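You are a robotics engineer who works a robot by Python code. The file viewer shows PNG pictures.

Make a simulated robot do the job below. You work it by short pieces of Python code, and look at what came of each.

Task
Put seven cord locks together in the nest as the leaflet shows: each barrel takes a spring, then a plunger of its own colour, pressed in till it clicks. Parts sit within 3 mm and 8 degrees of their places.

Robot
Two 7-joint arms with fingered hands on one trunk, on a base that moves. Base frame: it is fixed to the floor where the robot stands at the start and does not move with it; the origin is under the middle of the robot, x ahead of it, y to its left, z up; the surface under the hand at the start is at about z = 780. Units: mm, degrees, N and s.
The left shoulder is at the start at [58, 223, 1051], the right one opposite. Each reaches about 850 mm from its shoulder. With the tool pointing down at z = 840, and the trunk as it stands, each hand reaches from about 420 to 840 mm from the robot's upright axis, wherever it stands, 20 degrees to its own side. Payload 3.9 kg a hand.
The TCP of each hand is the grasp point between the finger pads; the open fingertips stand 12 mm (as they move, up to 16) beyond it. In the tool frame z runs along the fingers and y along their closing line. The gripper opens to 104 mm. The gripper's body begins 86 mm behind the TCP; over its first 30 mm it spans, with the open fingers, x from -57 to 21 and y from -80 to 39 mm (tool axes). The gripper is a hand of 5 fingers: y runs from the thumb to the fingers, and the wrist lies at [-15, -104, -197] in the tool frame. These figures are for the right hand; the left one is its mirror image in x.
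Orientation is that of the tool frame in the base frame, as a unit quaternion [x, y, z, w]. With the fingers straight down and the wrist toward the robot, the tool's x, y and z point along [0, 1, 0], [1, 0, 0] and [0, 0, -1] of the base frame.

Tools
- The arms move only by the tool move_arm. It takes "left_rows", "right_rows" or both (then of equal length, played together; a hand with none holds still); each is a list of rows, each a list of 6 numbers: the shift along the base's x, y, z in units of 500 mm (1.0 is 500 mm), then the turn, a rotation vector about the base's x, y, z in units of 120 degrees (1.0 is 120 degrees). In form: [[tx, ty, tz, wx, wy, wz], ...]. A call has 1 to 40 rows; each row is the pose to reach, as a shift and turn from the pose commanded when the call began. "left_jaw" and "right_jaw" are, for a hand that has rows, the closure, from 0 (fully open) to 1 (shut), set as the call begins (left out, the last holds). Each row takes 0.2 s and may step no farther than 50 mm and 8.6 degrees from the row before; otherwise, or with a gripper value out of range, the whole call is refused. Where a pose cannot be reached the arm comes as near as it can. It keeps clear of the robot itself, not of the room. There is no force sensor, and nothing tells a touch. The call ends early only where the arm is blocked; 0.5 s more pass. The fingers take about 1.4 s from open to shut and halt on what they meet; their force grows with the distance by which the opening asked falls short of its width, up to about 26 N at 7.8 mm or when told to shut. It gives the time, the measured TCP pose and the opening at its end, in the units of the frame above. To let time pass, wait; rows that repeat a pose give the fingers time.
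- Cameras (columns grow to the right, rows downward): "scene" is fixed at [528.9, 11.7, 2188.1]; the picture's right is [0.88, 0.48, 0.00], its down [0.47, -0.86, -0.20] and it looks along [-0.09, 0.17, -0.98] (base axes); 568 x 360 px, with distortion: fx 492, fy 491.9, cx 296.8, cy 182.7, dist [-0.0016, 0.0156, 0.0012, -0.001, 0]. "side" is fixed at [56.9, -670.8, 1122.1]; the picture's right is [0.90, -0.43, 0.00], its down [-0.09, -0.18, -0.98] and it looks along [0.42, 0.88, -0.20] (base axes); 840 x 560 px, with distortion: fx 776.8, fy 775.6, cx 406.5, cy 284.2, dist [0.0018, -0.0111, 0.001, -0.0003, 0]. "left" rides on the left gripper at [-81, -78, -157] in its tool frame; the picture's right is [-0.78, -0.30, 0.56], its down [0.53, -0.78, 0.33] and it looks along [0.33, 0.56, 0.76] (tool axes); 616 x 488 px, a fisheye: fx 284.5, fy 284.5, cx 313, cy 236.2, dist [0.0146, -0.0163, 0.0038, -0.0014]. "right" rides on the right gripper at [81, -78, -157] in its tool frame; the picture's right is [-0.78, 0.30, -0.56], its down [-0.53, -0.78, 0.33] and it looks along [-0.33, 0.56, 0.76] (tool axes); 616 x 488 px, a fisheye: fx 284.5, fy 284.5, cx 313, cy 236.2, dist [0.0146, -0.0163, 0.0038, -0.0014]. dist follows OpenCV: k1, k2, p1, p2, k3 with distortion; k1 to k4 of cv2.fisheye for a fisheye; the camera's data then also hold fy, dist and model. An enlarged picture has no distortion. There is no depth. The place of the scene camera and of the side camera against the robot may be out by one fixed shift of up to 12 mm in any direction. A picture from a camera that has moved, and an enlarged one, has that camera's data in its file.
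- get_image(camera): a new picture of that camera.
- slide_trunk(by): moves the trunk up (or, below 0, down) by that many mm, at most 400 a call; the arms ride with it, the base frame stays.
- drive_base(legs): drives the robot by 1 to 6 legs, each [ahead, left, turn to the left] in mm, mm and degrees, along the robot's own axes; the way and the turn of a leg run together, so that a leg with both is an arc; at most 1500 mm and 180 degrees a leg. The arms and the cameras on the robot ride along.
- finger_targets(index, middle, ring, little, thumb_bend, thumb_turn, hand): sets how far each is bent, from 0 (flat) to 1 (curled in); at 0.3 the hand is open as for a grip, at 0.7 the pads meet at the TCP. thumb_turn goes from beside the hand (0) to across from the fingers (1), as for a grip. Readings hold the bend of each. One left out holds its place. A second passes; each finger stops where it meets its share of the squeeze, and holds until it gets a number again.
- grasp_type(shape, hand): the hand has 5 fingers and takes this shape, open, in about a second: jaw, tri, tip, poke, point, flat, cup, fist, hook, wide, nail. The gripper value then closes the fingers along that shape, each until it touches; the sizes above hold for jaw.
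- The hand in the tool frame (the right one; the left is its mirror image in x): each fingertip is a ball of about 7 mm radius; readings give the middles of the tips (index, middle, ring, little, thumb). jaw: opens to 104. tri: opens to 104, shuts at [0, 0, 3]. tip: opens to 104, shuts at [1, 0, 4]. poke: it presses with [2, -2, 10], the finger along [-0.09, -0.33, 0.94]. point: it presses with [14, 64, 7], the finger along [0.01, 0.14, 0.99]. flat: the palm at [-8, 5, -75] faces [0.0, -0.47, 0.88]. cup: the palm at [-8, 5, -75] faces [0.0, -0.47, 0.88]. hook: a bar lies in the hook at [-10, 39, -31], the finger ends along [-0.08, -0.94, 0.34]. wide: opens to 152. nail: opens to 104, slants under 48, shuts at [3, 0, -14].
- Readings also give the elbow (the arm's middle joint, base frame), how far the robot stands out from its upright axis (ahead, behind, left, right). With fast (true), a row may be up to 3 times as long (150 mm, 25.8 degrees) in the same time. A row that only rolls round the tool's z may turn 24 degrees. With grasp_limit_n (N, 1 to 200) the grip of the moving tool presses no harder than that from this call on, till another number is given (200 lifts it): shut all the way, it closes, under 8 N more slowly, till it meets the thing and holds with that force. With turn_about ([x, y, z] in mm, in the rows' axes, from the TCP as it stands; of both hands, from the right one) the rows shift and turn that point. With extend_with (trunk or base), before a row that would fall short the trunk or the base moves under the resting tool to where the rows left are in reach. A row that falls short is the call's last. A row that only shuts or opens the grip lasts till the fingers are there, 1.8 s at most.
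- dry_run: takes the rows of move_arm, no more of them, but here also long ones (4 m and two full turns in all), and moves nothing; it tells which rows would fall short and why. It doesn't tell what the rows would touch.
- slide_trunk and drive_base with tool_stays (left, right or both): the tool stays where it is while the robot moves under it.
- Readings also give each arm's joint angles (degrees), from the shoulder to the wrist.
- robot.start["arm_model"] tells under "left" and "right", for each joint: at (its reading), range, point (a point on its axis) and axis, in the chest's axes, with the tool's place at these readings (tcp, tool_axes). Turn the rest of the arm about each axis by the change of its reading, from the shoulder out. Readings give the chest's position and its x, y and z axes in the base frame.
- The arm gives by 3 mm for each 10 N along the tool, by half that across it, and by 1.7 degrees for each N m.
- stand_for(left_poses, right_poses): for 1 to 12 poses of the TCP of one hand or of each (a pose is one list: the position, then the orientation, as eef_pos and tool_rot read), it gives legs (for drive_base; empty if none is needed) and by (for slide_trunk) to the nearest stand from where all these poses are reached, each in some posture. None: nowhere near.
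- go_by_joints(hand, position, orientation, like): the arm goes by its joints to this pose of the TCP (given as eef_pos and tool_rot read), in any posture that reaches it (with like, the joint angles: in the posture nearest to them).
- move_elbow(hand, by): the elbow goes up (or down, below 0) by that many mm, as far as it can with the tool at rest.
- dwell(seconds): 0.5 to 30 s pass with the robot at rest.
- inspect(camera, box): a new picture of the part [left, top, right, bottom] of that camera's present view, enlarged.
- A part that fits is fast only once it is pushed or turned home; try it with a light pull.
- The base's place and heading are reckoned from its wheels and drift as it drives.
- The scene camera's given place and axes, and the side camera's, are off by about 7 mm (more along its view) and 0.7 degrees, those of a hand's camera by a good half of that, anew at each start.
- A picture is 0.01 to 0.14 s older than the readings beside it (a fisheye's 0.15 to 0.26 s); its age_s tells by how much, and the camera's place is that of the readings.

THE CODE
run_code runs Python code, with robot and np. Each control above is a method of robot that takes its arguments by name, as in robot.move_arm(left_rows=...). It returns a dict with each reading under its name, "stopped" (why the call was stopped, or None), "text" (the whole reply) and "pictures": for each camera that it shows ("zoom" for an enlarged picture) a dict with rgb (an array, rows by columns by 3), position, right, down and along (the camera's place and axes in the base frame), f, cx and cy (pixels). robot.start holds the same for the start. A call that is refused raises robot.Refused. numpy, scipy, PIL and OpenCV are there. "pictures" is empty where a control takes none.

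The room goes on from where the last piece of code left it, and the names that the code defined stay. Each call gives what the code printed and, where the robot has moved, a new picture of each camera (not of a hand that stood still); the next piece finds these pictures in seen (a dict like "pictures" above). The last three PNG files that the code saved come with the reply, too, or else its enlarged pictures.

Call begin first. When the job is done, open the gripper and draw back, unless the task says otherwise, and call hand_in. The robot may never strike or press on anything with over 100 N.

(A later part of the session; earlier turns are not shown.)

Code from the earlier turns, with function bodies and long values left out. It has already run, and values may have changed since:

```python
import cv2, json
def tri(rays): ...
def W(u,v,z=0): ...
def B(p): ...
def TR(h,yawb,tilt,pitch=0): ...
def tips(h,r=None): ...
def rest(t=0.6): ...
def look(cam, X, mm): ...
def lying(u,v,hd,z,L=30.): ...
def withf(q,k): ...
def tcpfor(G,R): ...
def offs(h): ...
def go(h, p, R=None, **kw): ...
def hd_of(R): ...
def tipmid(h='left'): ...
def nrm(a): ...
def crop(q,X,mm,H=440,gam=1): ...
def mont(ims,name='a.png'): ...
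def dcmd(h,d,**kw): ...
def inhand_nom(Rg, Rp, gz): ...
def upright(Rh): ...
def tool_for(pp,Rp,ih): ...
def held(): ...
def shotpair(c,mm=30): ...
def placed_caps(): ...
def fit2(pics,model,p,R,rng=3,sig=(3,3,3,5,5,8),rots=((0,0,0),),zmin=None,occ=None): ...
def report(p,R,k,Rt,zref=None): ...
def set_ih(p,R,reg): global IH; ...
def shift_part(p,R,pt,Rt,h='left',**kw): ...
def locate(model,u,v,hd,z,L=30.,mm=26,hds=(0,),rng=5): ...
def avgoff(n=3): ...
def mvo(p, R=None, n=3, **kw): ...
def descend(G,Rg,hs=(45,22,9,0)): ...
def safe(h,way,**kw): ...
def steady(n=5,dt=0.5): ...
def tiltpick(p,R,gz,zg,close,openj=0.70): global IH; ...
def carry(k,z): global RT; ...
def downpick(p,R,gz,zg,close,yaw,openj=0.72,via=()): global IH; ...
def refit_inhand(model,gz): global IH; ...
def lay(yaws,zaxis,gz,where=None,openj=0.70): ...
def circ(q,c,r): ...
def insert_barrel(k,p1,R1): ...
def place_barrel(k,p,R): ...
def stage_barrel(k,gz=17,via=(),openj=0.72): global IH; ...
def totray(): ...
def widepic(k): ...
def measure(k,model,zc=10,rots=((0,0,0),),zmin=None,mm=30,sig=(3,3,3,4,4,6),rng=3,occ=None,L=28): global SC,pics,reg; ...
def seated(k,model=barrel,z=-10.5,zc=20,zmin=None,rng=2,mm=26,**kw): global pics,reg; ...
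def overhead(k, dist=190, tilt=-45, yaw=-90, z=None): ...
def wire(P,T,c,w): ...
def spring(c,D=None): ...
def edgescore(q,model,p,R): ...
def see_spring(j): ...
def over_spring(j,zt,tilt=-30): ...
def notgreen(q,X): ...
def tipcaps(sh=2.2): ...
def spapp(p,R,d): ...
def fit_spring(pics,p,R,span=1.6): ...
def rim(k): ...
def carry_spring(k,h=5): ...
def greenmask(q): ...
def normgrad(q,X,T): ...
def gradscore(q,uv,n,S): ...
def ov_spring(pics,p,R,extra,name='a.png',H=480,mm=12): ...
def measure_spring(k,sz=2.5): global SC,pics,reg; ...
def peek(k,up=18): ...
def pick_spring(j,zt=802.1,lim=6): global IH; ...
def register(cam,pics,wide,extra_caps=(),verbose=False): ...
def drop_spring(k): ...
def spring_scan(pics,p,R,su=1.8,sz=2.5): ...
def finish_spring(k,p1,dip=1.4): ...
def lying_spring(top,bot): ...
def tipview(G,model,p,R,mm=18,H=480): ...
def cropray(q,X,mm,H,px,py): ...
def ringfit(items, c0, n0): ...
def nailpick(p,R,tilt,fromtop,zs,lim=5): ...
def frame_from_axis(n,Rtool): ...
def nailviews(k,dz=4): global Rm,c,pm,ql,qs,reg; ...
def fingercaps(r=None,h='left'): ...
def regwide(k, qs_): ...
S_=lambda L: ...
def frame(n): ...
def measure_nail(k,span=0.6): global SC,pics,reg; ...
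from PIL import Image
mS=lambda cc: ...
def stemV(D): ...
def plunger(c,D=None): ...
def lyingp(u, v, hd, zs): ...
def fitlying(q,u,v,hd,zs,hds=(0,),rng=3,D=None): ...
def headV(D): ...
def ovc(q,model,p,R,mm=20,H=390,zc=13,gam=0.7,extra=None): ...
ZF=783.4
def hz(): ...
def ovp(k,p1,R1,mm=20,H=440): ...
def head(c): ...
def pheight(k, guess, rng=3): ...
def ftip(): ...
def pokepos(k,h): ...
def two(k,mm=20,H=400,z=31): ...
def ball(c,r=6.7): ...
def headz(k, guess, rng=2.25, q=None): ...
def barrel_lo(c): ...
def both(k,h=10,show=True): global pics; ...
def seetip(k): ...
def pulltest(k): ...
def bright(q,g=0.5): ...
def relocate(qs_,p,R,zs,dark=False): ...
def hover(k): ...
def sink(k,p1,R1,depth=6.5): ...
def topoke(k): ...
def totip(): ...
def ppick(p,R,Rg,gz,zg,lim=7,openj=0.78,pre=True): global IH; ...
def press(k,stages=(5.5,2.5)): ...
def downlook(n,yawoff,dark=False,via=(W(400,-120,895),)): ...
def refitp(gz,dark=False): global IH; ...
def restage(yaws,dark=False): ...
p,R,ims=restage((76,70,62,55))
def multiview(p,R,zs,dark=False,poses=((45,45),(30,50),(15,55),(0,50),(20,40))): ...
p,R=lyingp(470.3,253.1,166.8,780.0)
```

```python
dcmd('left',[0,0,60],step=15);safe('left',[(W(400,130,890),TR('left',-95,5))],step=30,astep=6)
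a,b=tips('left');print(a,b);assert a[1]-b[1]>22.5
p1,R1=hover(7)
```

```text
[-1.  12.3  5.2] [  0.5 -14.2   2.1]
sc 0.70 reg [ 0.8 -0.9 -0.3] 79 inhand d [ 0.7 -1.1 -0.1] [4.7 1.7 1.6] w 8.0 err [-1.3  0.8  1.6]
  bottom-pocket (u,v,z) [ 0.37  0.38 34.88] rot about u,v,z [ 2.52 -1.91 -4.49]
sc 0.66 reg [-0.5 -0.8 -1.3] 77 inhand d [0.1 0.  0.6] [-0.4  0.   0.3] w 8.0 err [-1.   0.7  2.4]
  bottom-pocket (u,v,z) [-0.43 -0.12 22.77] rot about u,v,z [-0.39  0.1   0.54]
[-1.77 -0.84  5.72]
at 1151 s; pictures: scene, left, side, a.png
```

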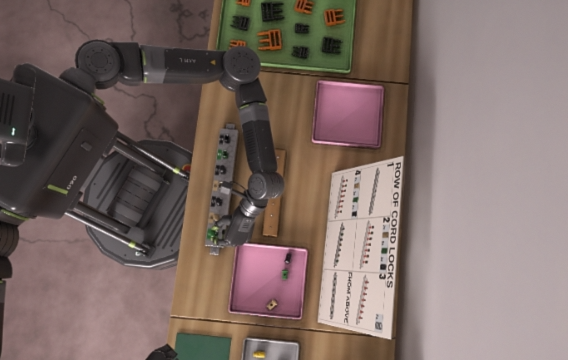

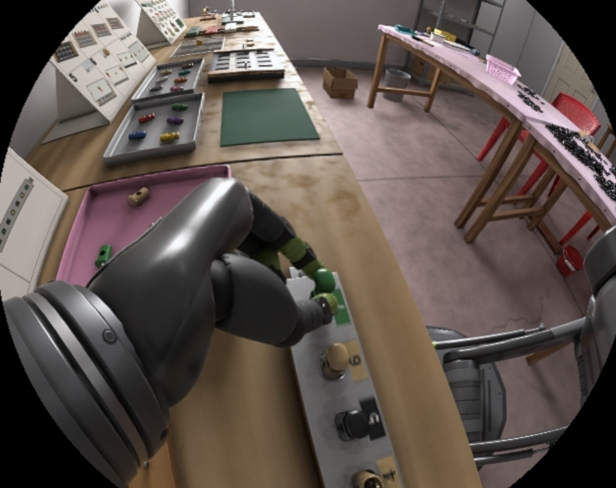

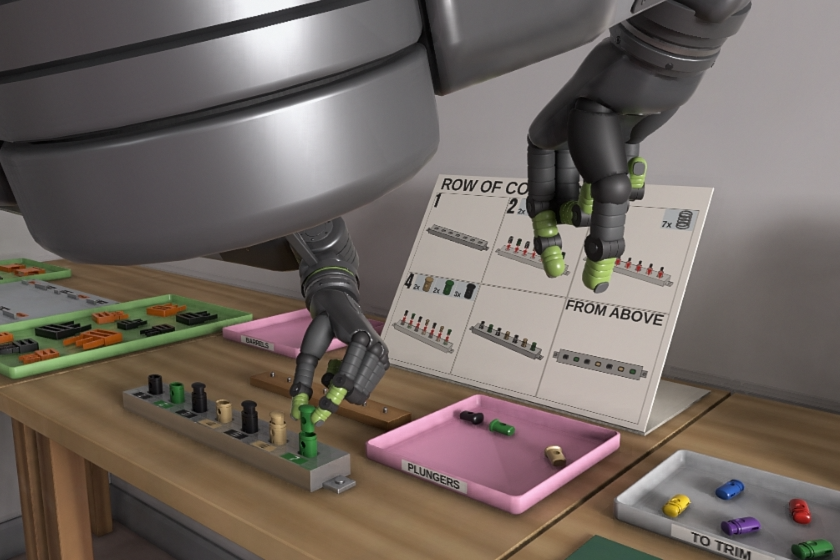

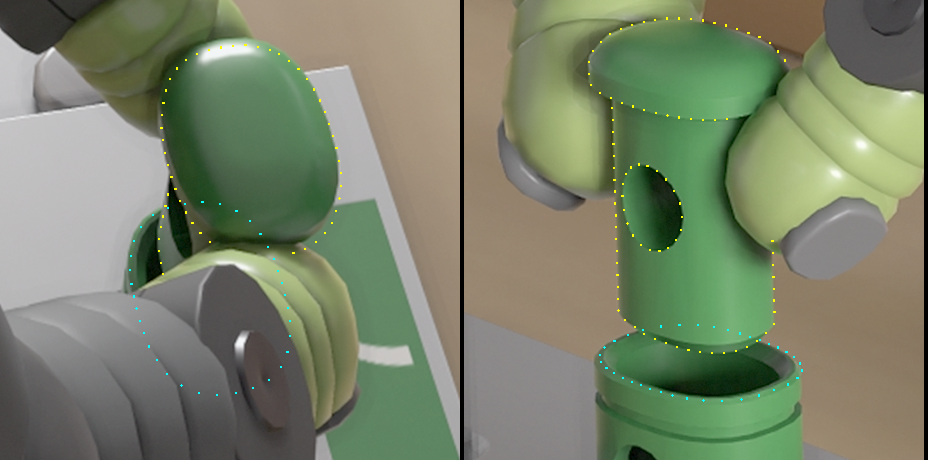

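```python
sink(7,p1,R1);Image.open('a.png').save('b.png')
assert 10.3<headz(7,11,0.75)[0]<12.3
mont(press(7))
```

```text
sc 0.63 reg [-0.3 -1.4 -0.2] 79 inhand d [-0.5  0.3  0.6] [ 0.6 -1.4 -0.1] w 8.0 err [-0.8  0.6  1.9]
  bottom-pocket (u,v,z) [-0.76 -0.54 12.6 ] rot about u,v,z [ 0.05  1.49 -0.2 ]
rests: head above rim 10.79 sc 0.88 [-0.1   0.05]
 tip [ 0.3 -3.5 24.3] sc 0.52 reading [ 0.3 -2.  25.5] [-2.5, 0.2, 2.5]
 tip [-0.8  2.7 26.7] sc 0.44 reading [-0.3  3.1 26.4] [-2.5, 0.2, 2.5]
 tip [ 0.2 -0.2 26. ] sc 0.43 reading [ 0.1  1.  26.2] [-2.5, 0.2, 2.5]
 past touch 5.5 err [-1.1  0.6  7.9] [-1.9, -0.3, 2.8]
 past touch 8.0 err [-1.9 -2.1  9.7] [-2.6, -4.7, 1.4]
 before 10.79 after 11.73
lock 7 barrel foot [  0.29   0.35 -10.57] rot [0.2 0.  0.1] sc 0.57 | head above rim 11.77 [-0.12 -0.11] rel rot [-0.3 -0.3  0. ] sc 0.56
at 1178 s; pictures: scene, left, side, b.png, a.png
```

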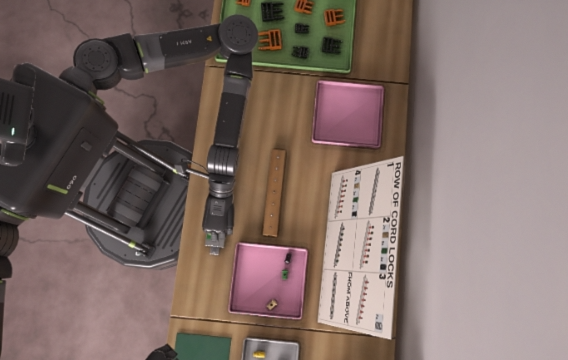

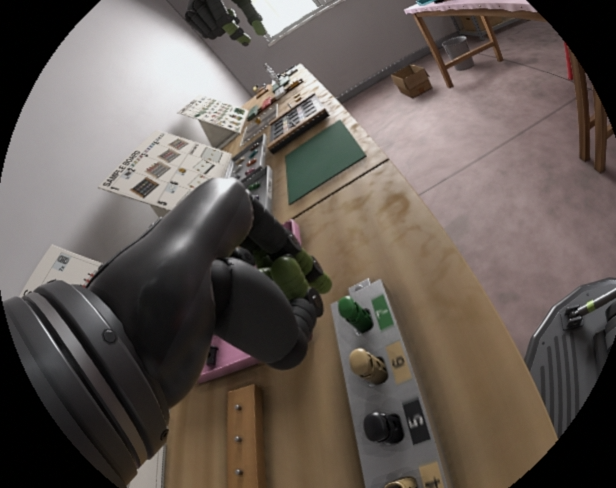

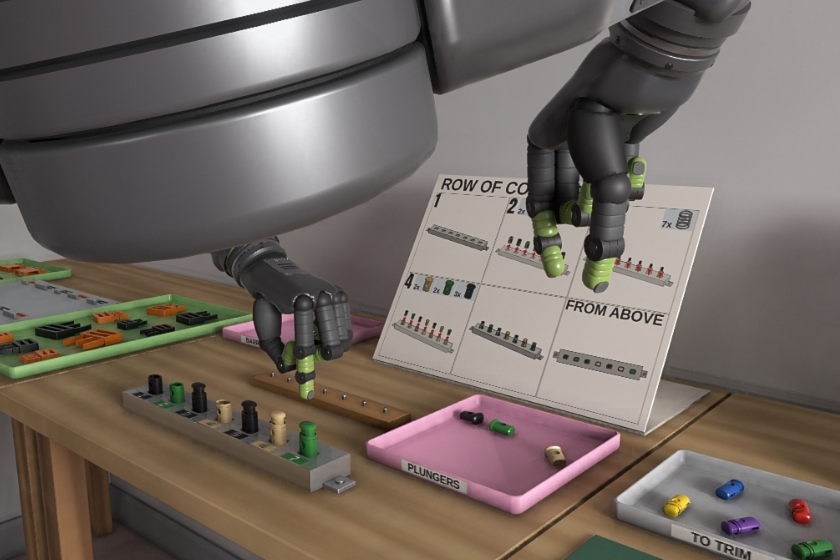

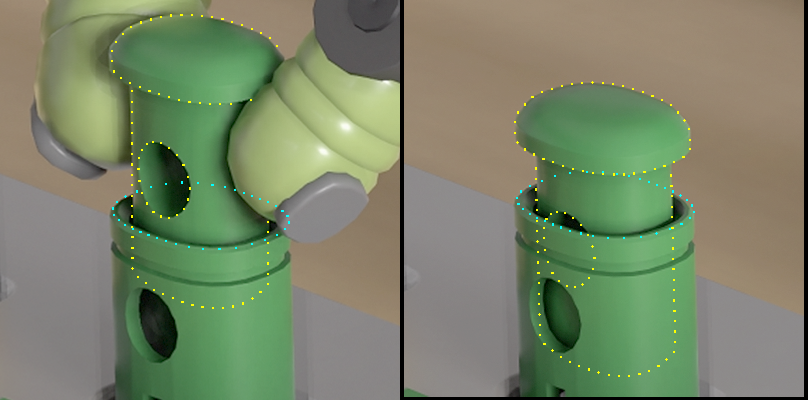

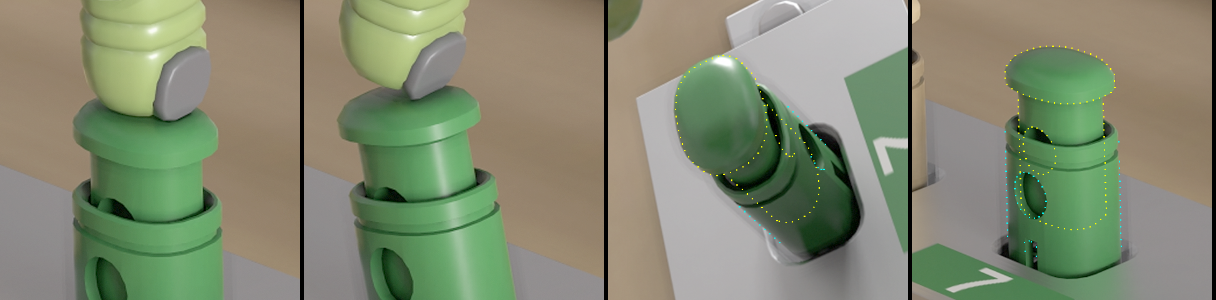

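```python
totip()
p,R,im0=downlook('D',-90,via=(W(400,-180,895),))
ims=ppick(p,R,TR('left',nrm(hd_of(R)-90),0),15,ZF+8.5);mont([cv2.resize(im0[1],(300,300))]+ims)
```

```text
at [ 449.82 -269.09  789.1 ] hd 47.2 sc 0.60
at grip [-0.27 -0.86  0.3 ] offs [[0.6, -1.5, -1.8], [1.5, -1.7, -2.0], [1.9, -0.8, -1.7], [1.6, -0.5, -2.1]] [84.0, -0.6, -96.0, 52.6, 58.0, -50.4, 46.7] elbow z 1056.8
down [ 1.23 -0.41  1.5 ] [-0.15  0.73  2.8 ]
closed 12.1 [-0.8 12.4  3.6] [  0.4 -13.3   3.1] [-1.13 -0.04  3.  ]
lifted 9.7 [-0.8 12.4  3.6] [  0.4 -13.3   3.1]
at 1197 s; pictures: scene, left, side, a.png
```

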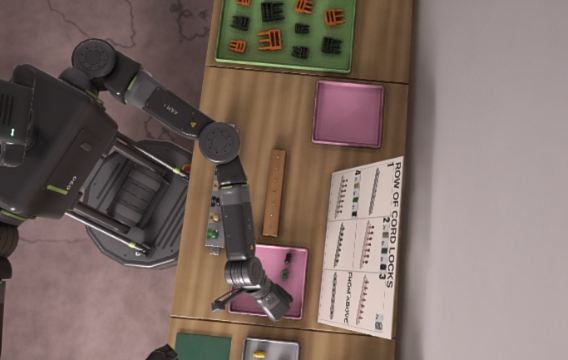

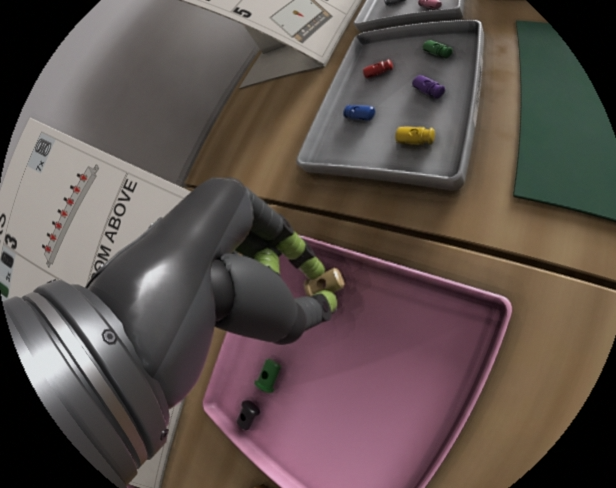

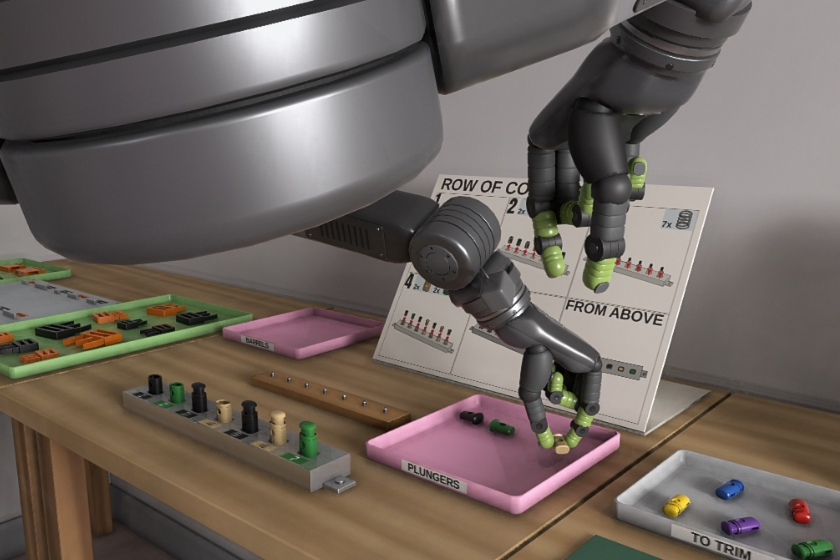

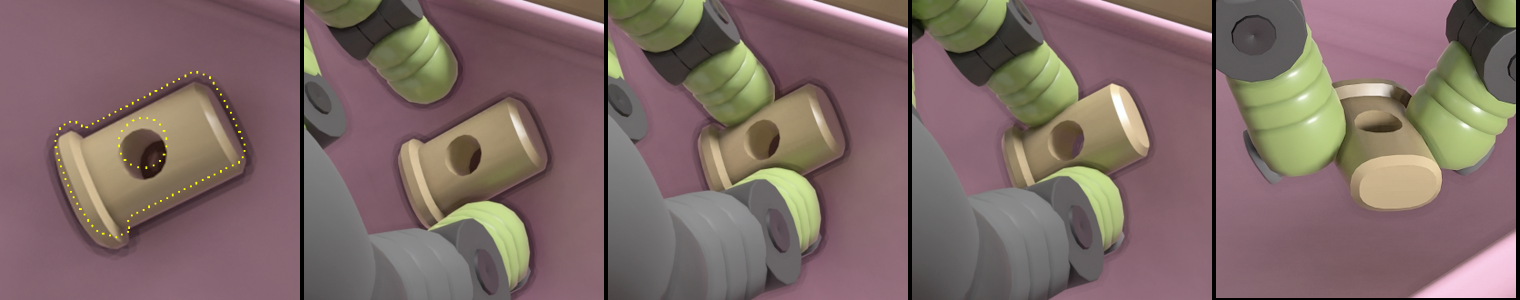

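```python
def restage(yaws,dark=False):
    dcmd('left',[0,0,70],step=15);refitp(15,dark)
    safe('left',[(W(440,60,880),TR('left',-40,0)),(W(460,230,870),TR('left',-10 if yaws[0]>0 else -70,0))],step=30,astep=5);im=refitp(15,dark)
    c,hd=lay(yaws,786.9,15,openj=0.76)
    way=[(W(500,265,860),TR('left',-20,0))] if yaws[0]>0 else []
    safe('left',way+[(W(500,235,850),TR('left',-100,10))],step=45,astep=8);rest()
    qa=look('left',W(c[0],c[1],786),28);qa['caps']=fingercaps()
    p,R,sc=fitlying(bright(qa) if dark else qa,c[0],c[1],hd,780.0,hds=(0,-5,5,-10,10),rng=5);print(B(p+13.15*R[:,2]),hd_of(R),sc);mont([im,ovc(qa,plunger,p,R,mm=24,H=300,gam=0.6)]);assert sc>0.35
    rays,hds=multiview(p,R,780.0,dark,poses=((5,55),(20,50),(33,50),(45,50)));C=[B(o+d*(785.98-o[2])/d[2]) for o,d in rays]+[B(p+13.15*R[:,2])];c=np.mean(C,0);print('mean',c,np.mean(hds))
    return lyingp(c[0],c[1],float(np.degrees(np.angle(np.mean(np.exp(1j*np.radians(hds)))))),780.0)
p,R=restage((76,70,62,55))
```

```text
in hand sc 0.73 grip pt [0.35 0.75 6.96] [-1.45 -0.94  1.8 ] [-0.8 12.4  3.6] [  0.4 -13.3   3.1]
in hand sc 0.78 grip pt [0.5  0.9  7.01] [-1.19  0.6   0.14] [-0.8 12.4  3.6] [  0.3 -12.2   3.1]
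laid yaw 76 [ 0.08 -0.3  -0.71] offs [[1.9, -2.4, -2.6], [-0.1, -1.9, -1.8], [0.9, -1.9, -1.5]] [83.0, 56.6, -96.5, 97.8, 58.5, -104.3, 142.2]
[472.63 253.97 785.98] 166.29955036578633 0.8402429210731462
  5 [471.9 252.7 786. ] 166.3 0.85
  20 [472.5 254.2 786. ] 166.3 0.84
  33 [473.  253.4 786. ] 166.1 0.82
  45 [473.4 253.7 786. ] 166.1 0.85
tri [471.8  254.26 787.08] [1.05, 0.5, 0.1, 0.55]
mean [472.67 253.58 785.98] 166.18829126734002
at 1227 s; pictures: scene, left, side, a.png
```

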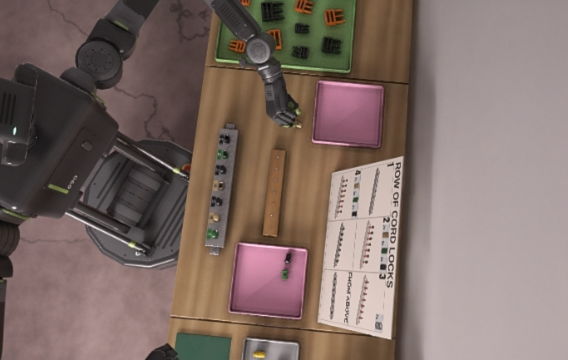

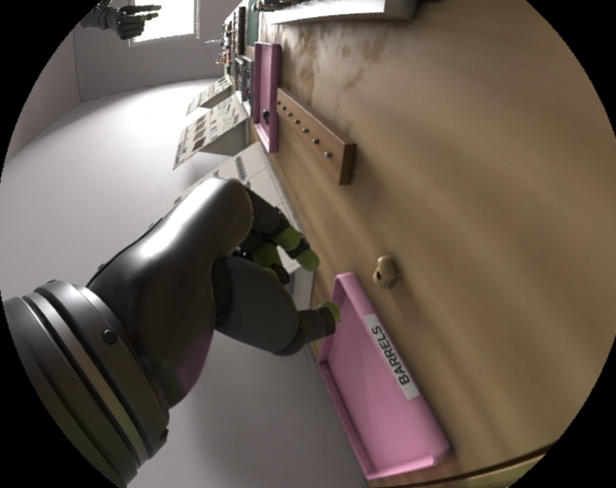

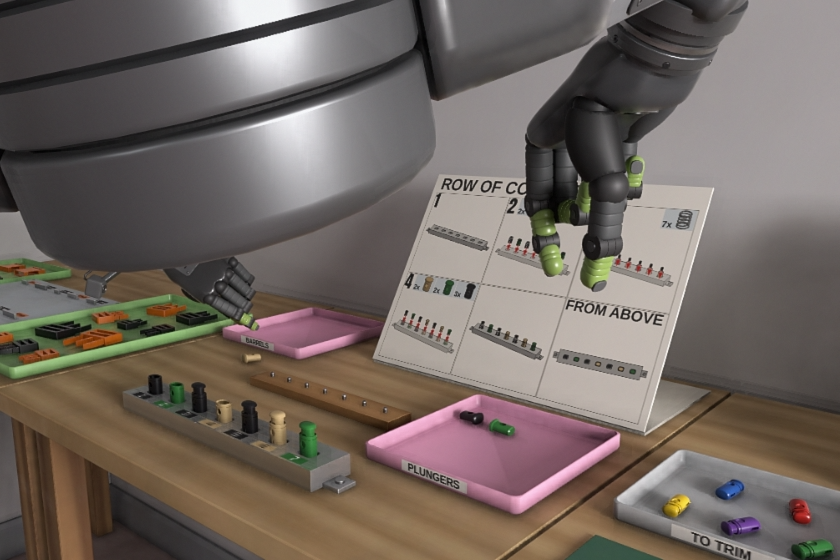

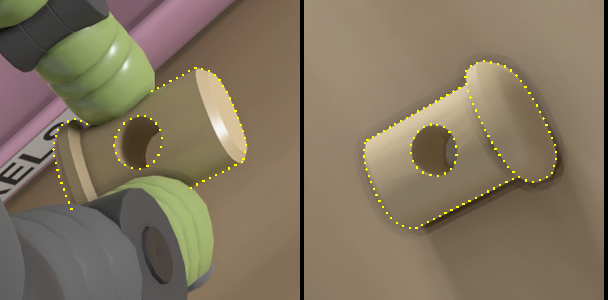

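```python
def takeover(k,p,R):
    mont(ppick(p,R,TR('left',nrm(hd_of(R)+90),45),16.2,780+7.7,pre=False),'b.png')
    a,b=tips('left');assert a[1]-b[1]>23.3,(a,b)
    dcmd('left',[0,0,60],step=15);safe('left',[(W(400,190,890),TR('left',-95,5))],step=30,astep=6)
    a,b=tips('left');print(a,b);assert a[1]-b[1]>22.5
    return hover(k)
p1,R1=takeover(4,p,R)
```

```text
at grip [ 0.18 -0.41 -0.68] offs [[1.2, -0.1, 0.1], [1.3, -0.6, -1.9], [1.4, -0.6, -1.8], [1.1, -0.0, -0.5]] [70.2, 89.4, -97.8, 104.8, 154.9, -16.5, -144.1] elbow z 1107.1
down [-1.13 -0.93  0.42] [-2.4  -0.63  1.72]
closed 10.1 [-0.2 13.   4.3] [  0.  -11.1   3.2] [-2.11 -0.97  1.52]
lifted 9.2 [-0.7 14.1  4.9] [ -0.1 -11.8   3. ]
[-1.  13.3  5. ] [ -0.1 -11.8   3. ]
sc 0.71 reg [-1.  -0.4 -0.4] 52 inhand d [-0.3  0.5 -0.2] [3.1 0.1 1.4] w 10.1 err [-1.4  0.5  1.3]
  bottom-pocket (u,v,z) [-0.45 -1.58 35.38] rot about u,v,z [ 1.52 -0.28 -3.02]
sc 0.61 reg [-0.2 -0.6 -0.4] 71 inhand d [-0.4  0.1 -0.2] [ 0.2 -0.5 -1.8] w 9.3 err [-1.7  0.5  1.8]
  bottom-pocket (u,v,z) [-0.84  0.14 23.4 ] rot about u,v,z [1.33 0.97 0.9 ]
[-2.82  1.11  4.37]
at 1249 s; pictures: scene, left, side, b.png, a.png
```

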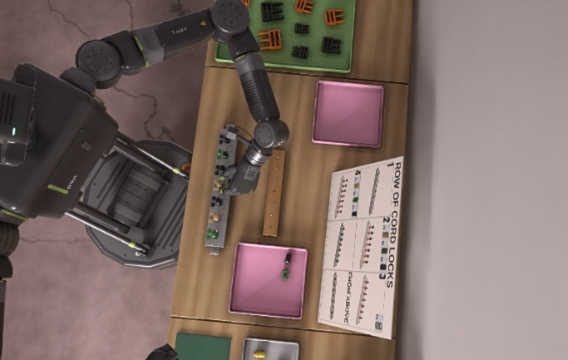

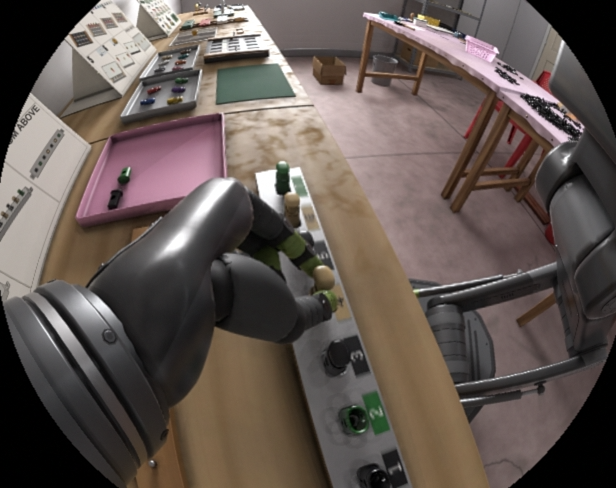

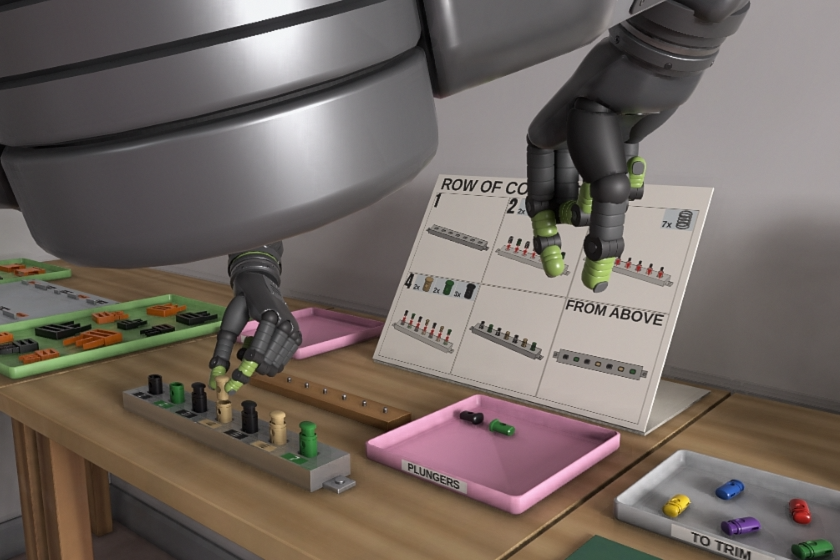

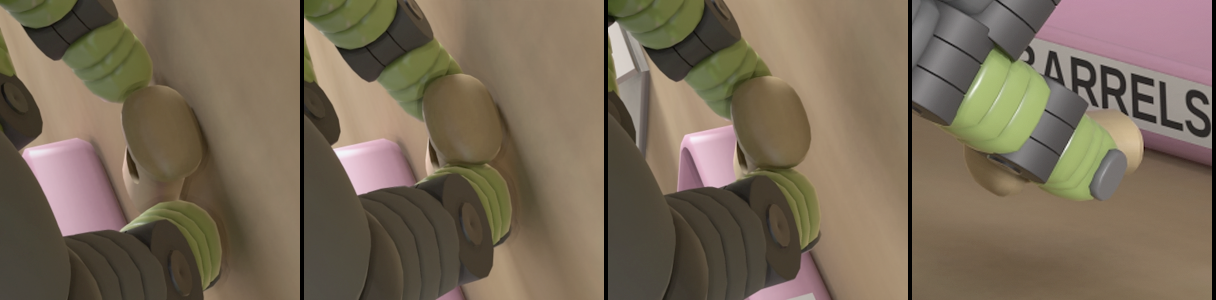

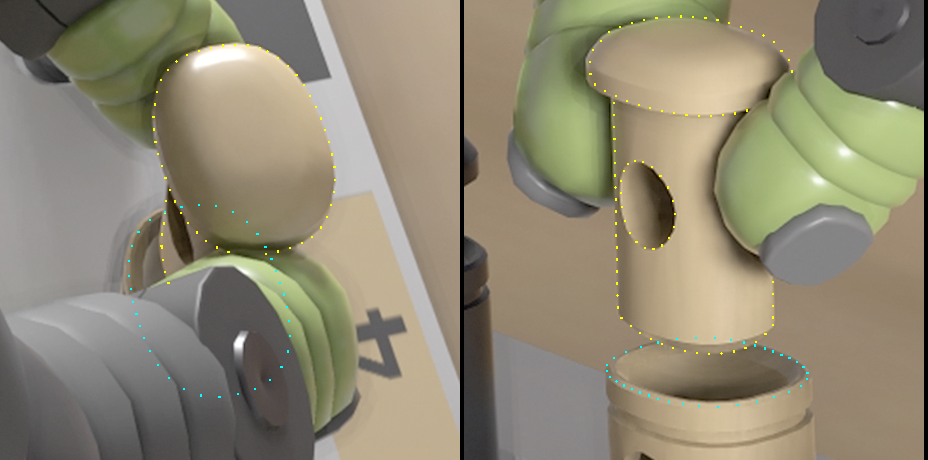

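```python
sink(4,p1,R1);Image.open('a.png').save('b.png')
assert 10.3<headz(4,11,0.75)[0]<12.3
mont(press(4,stages=(5.5,)))
```

```text
sc 0.75 reg [ 0.2 -0.2 -1.1] 82 inhand d [-0.2  0.   0.1] [-0.5 -0.4 -0.3] w 9.3 err [-1.6  1.   0.8]
  bottom-pocket (u,v,z) [-0.38  0.58 12.28] rot about u,v,z [0.27 0.32 1.03]
rests: head above rim 11.08 sc 0.85 [-0.22  0.12]
 tip [-0.9 -1.3 24.7] sc 0.50 reading [-1.3 -0.9 25.2] [-2.2, -0.2, 3.1]
 tip [ 1.  -0.1 24. ] sc 0.48 reading [ 1.1  0.4 24.3] [-2.2, -0.2, 3.1]
 tip [ 0.6  0.2 24.5] sc 0.49 reading [ 0.8  0.1 25.5] [-2.2, -0.2, 3.1]
 past touch 5.5 err [-1.4  0.3  5. ] [-2.3, 2.1, 2.5]
 before 11.03 after 11.74
lock 4 barrel foot [  0.06   0.02 -10.46] rot [-0.6 -0.3 -0.1] sc 0.64 | head above rim 11.78 [0.19 0.01] rel rot [ 0.5  0.4 -0.1] sc 0.80
at 1272 s; pictures: scene, left, side, b.png, a.png
```

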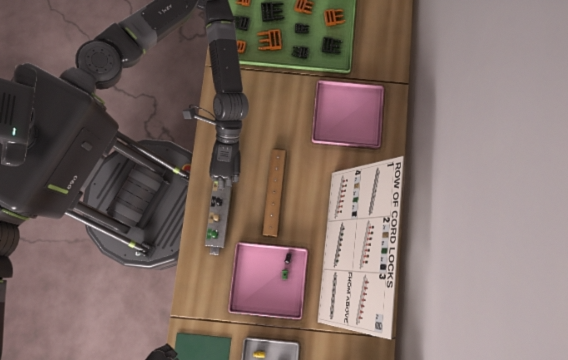

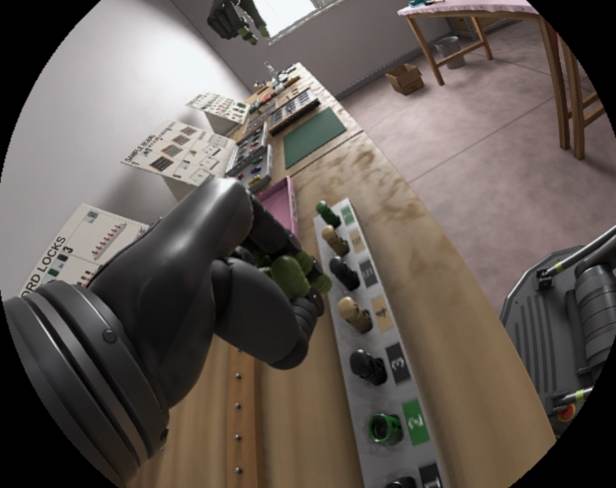

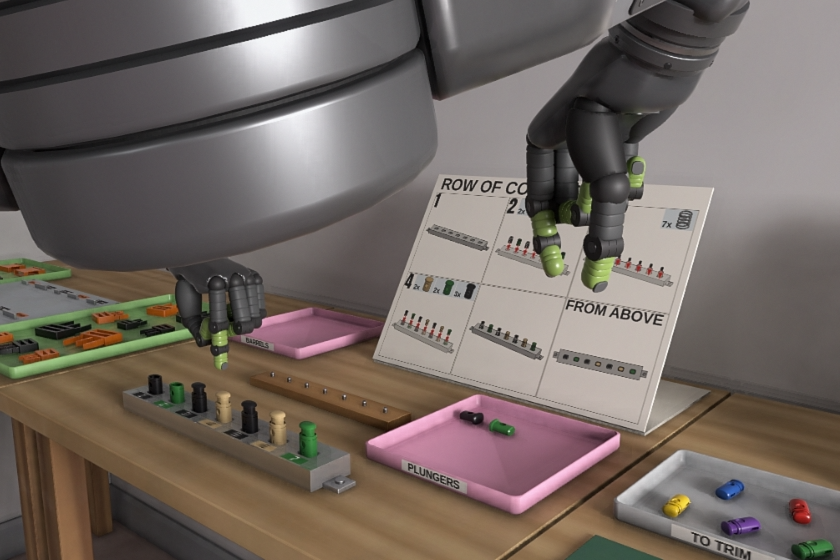

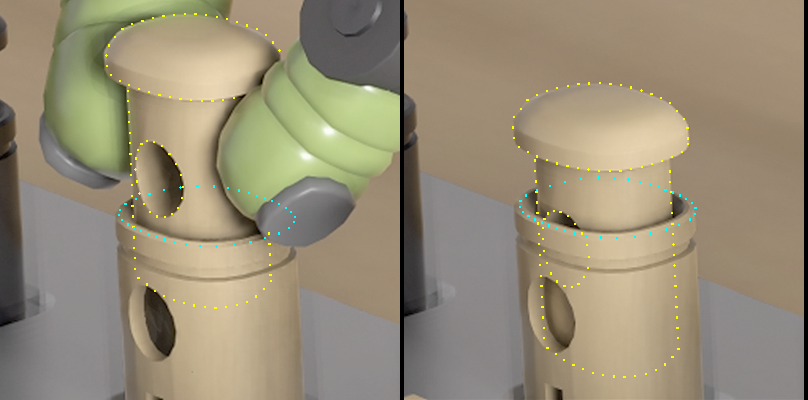

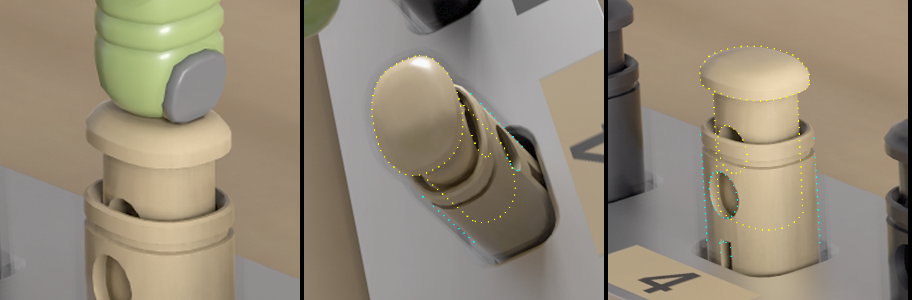

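```python
totip()
p,R,im0=downlook('B',-90,via=(W(400,-100,895),))
ims=ppick(p,R,TR('left',nrm(hd_of(R)-90),0),15,ZF+8.5);mont([cv2.resize(im0[1],(300,300))]+ims)
```

```text
at [ 477.71 -184.37  789.32] hd 93.1 sc 0.50
at grip [0.93 1.06 0.  ] offs [[1.4, -1.5, -1.7], [0.4, -0.7, -1.3], [1.0, 0.2, -1.4], [-0.0, -1.7, -1.5]] [82.8, 3.5, -92.8, 61.0, 43.2, -79.7, 91.2] elbow z 1046.1
down [-1.73  0.45  1.5 ] [-2.41  1.38  2.8 ]
closed 11.3 [-0.8 13.2  4.4] [ -0.5 -11.7   3.4] [-0.06  0.27  2.8 ]
lifted 11.7 [-1.3 12.2  3.7] [ -0.5 -11.7   3.4]
at 1293 s; pictures: scene, left, side, a.png
```

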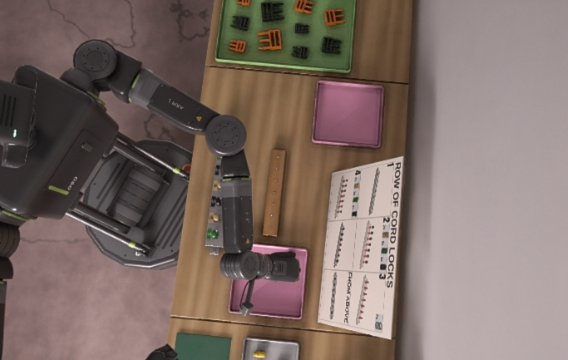

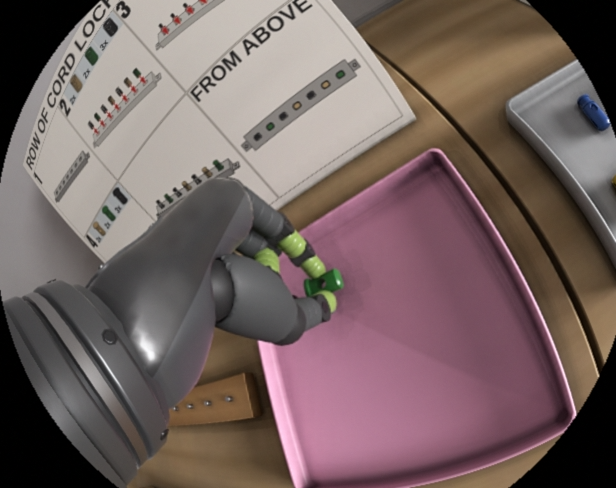

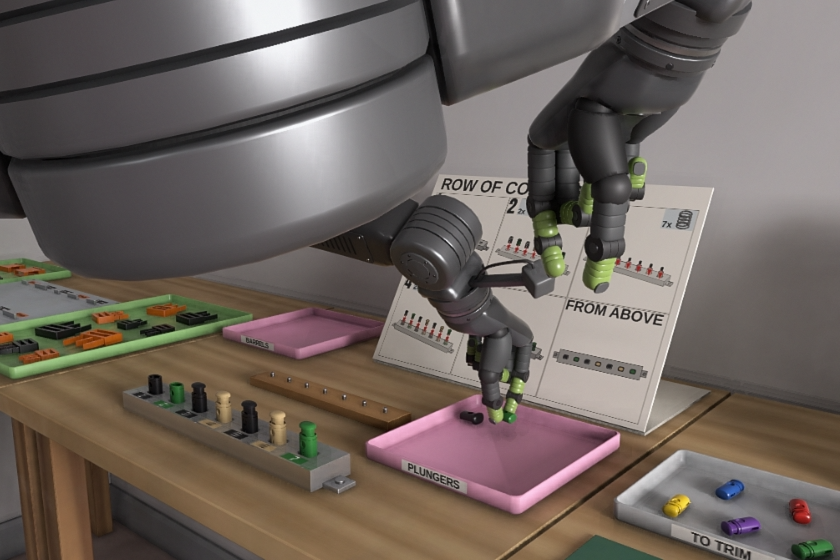

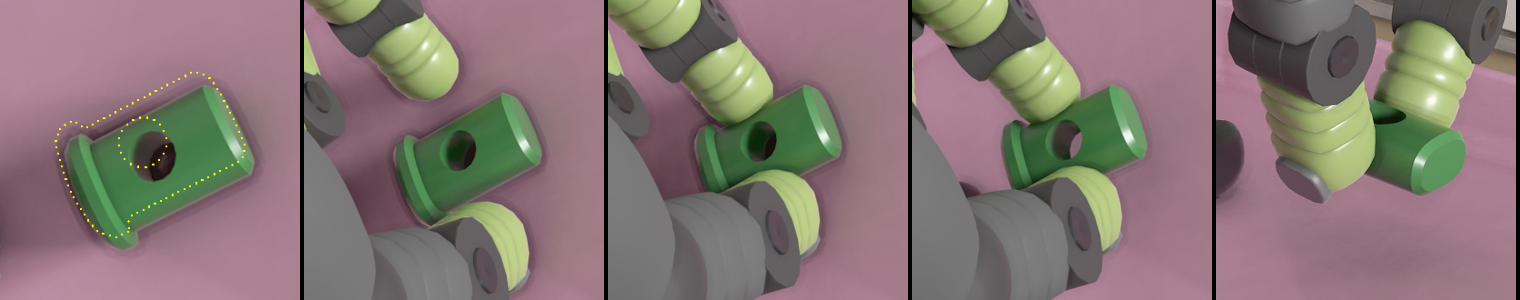

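```python
p,R=restage((76,70,62,55))
```

```text
in hand sc 0.87 grip pt [0.34 1.01 6.7 ] [-1.43 -1.22  2.76] [-1.3 12.2  3.7] [ -0.5 -11.7   3.4]
in hand sc 0.78 grip pt [0.2  0.86 6.99] [-3.27  0.18 -2.24] [-1.2 12.4  3.6] [ -0.9 -13.4   3.6]
laid yaw 76 [-1.4   2.08  1.01] offs [[1.6, 0.9, -0.4], [1.0, -0.0, -0.8], [2.7, -1.6, -1.6]] [77.8, 57.2, -89.3, 98.3, 55.6, -106.9, 140.2]
[472.1  255.96 785.98] 165.4313896108258 0.8111387074405437
  5 [471.4 255.  786. ] 165.5 0.81
  20 [472.  254.8 786. ] 165.4 0.84
  33 [471.3 254.4 786. ] 165.3 0.78
  45 [470.9 255.1 786. ] 165.2 0.72
tri [471.76 254.55 785.55] [0.29, 0.42, 0.41, 0.17]
mean [471.55 255.09 785.98] 165.33788145925263
at 1322 s; pictures: scene, left, side, a.png
```

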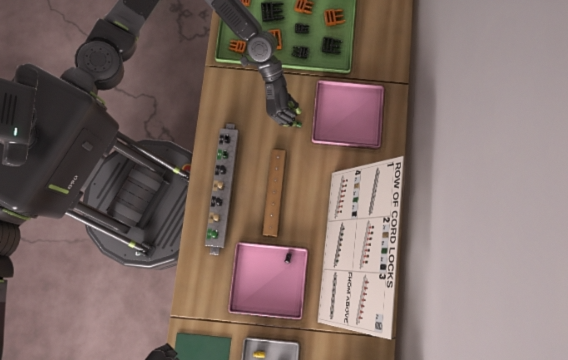

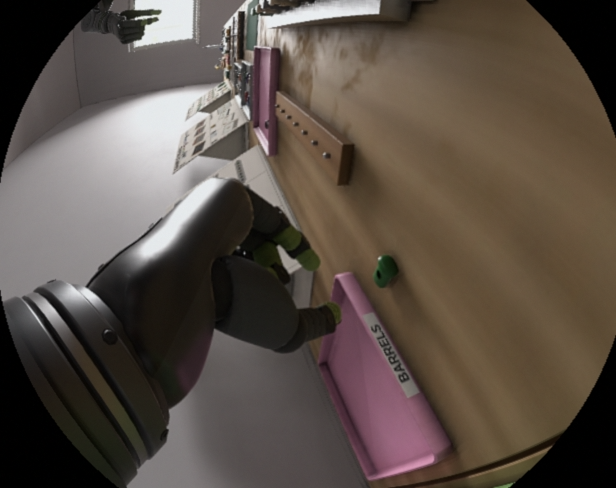

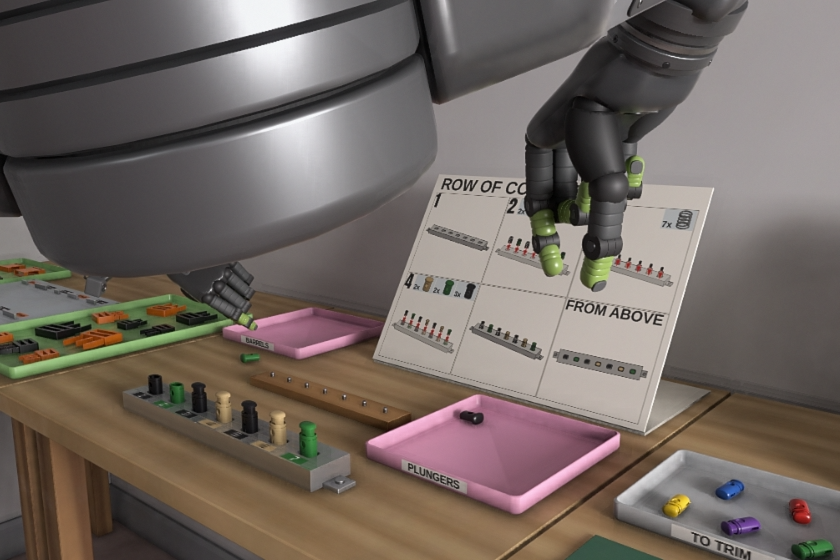

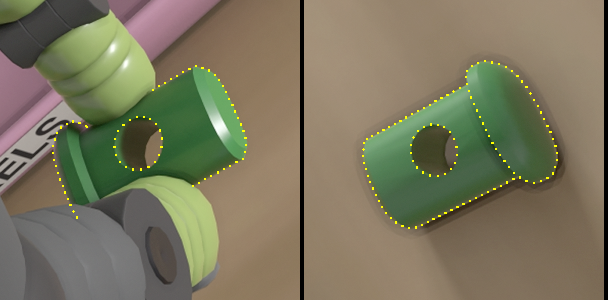

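```python
p1,R1=takeover(2,p,R)
```

```text
at grip [-0.23 -0.46 -0.88] offs [[1.4, -0.8, -2.0], [1.5, -0.2, -2.8], [0.9, 0.3, -2.5], [1.5, 0.2, -1.6]] [73.8, 89.7, -101.5, 104.6, 156.4, -17.5, -146.0] elbow z 1103.7
down [-1.19 -0.16  0.52] [-2.53 -0.05  1.82]
closed 19.0 [-1.  14.   3.3] [  0.2 -13.2   2.2] [-0.58  0.2   2.42]
lifted 15.3 [-1.  14.   3.3] [ -0.5 -13.6   2.9]
[-1.  14.   3.3] [ -0.5 -13.6   2.9]
sc 0.66 reg [-0.1 -1.1  0.4] 51 inhand d [ 0.1  0.8 -0.1] [-0.8  1.3 -0.2] w 15.3 err [-2.   0.8  1.2]
  bottom-pocket (u,v,z) [-0.9  -1.65 34.98] rot about u,v,z [-0.4  -1.35  0.52]
sc 0.64 reg [-0.5 -0.2 -0.3] 64 inhand d [-0.1 -0.  -0.1] [ 0.6 -0.3 -1.2] w 15.3 err [-1.1  0.7  1.5]
  bottom-pocket (u,v,z) [ 0.68  0.17 22.94] rot about u,v,z [1.17 0.3  0.52]
[-2.45  0.72  4.81]
at 1343 s; pictures: scene, left, side, b.png, a.png
```

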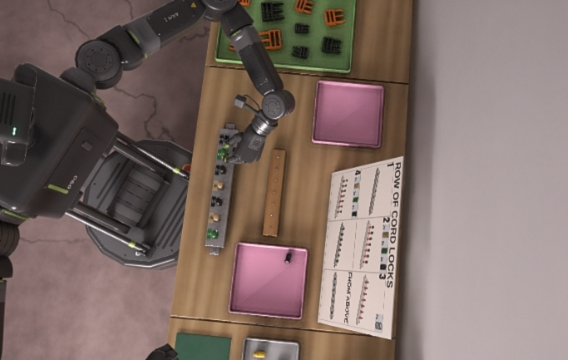

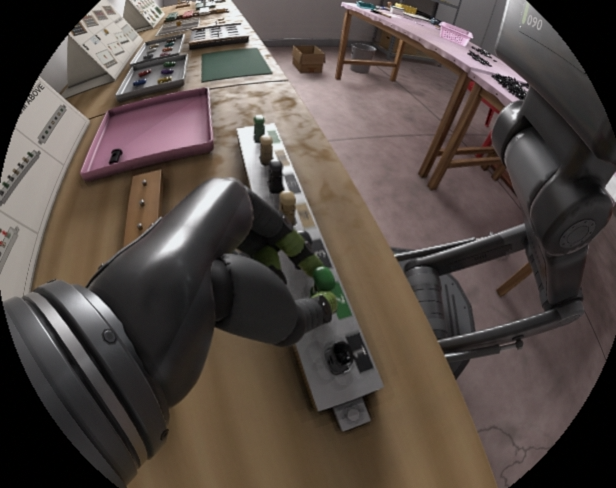

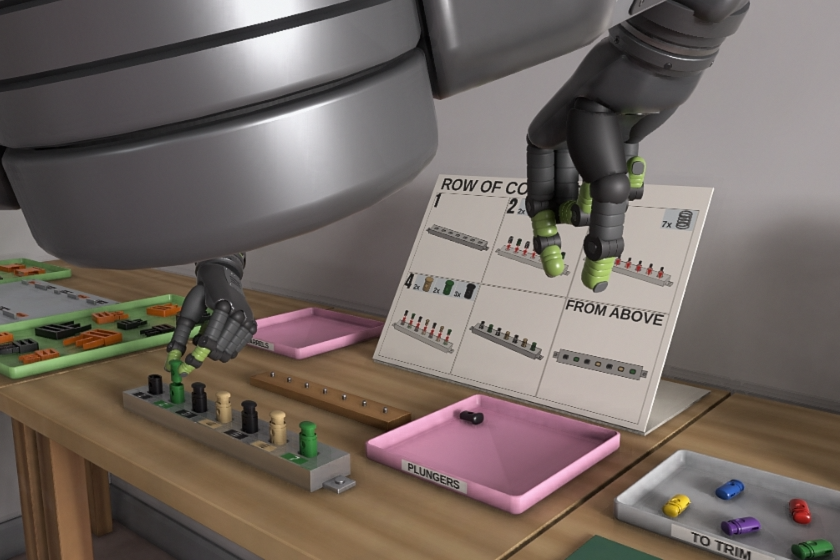

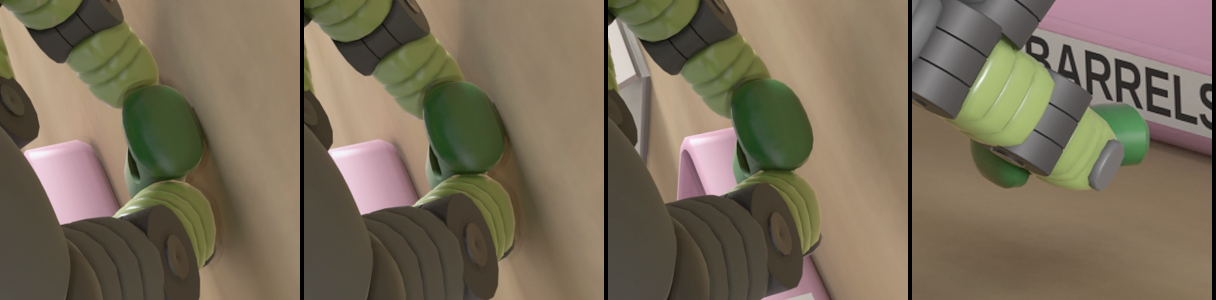

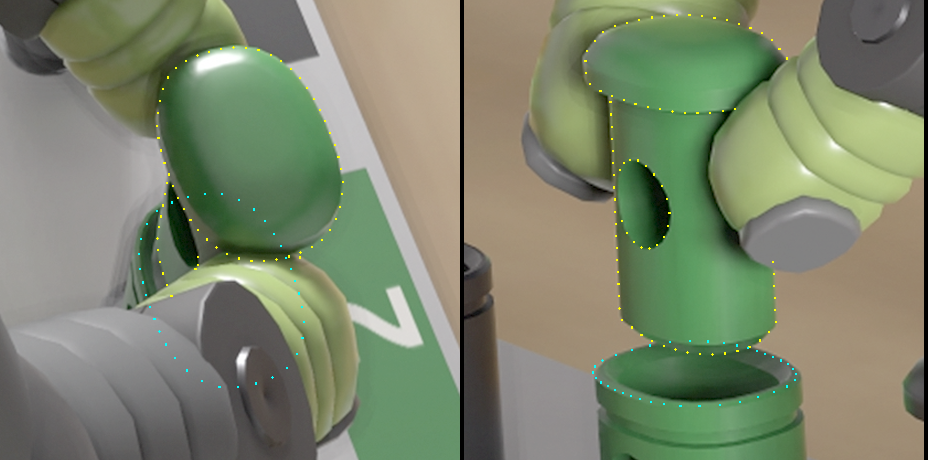

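```python
sink(2,p1,R1);Image.open('a.png').save('b.png')
assert 10.3<headz(2,11,0.75)[0]<12.3
mont(press(2,stages=(5.5,)))
```

```text
sc 0.61 reg [-1.   0.   0.3] 78 inhand d [0.  0.2 0.5] [-0.4 -0.4 -0.1] w 15.3 err [-0.9  0.1  1.5]
  bottom-pocket (u,v,z) [-0.06 -0.73 12.76] rot about u,v,z [0.26 0.66 0.71]
rests: head above rim 10.95 sc 0.84 [ 0.07 -0.22]
 tip [-0.1 -1.6 24.8] sc 0.51 reading [-0.4 -1.2 25. ] [-2.4, 0.5, 3.1]
 tip [ 0.3 -0.1 25.2] sc 0.48 reading [-0.4  1.4 25.3] [-2.4, 0.5, 3.1]
 past touch 5.5 err [-1.2 -0.4  4.9] [-1.7, -0.5, 3.3]
 before 10.95 after 11.72
lock 2 barrel foot [ -0.23  -0.04 -10.57] rot [-0.8  0.2 -0.2] sc 0.62 | head above rim 11.76 [-0.04 -0.1 ] rel rot [-0.2 -0.1 -0.2] sc 0.60
at 1366 s; pictures: scene, left, side, b.png, a.png
```

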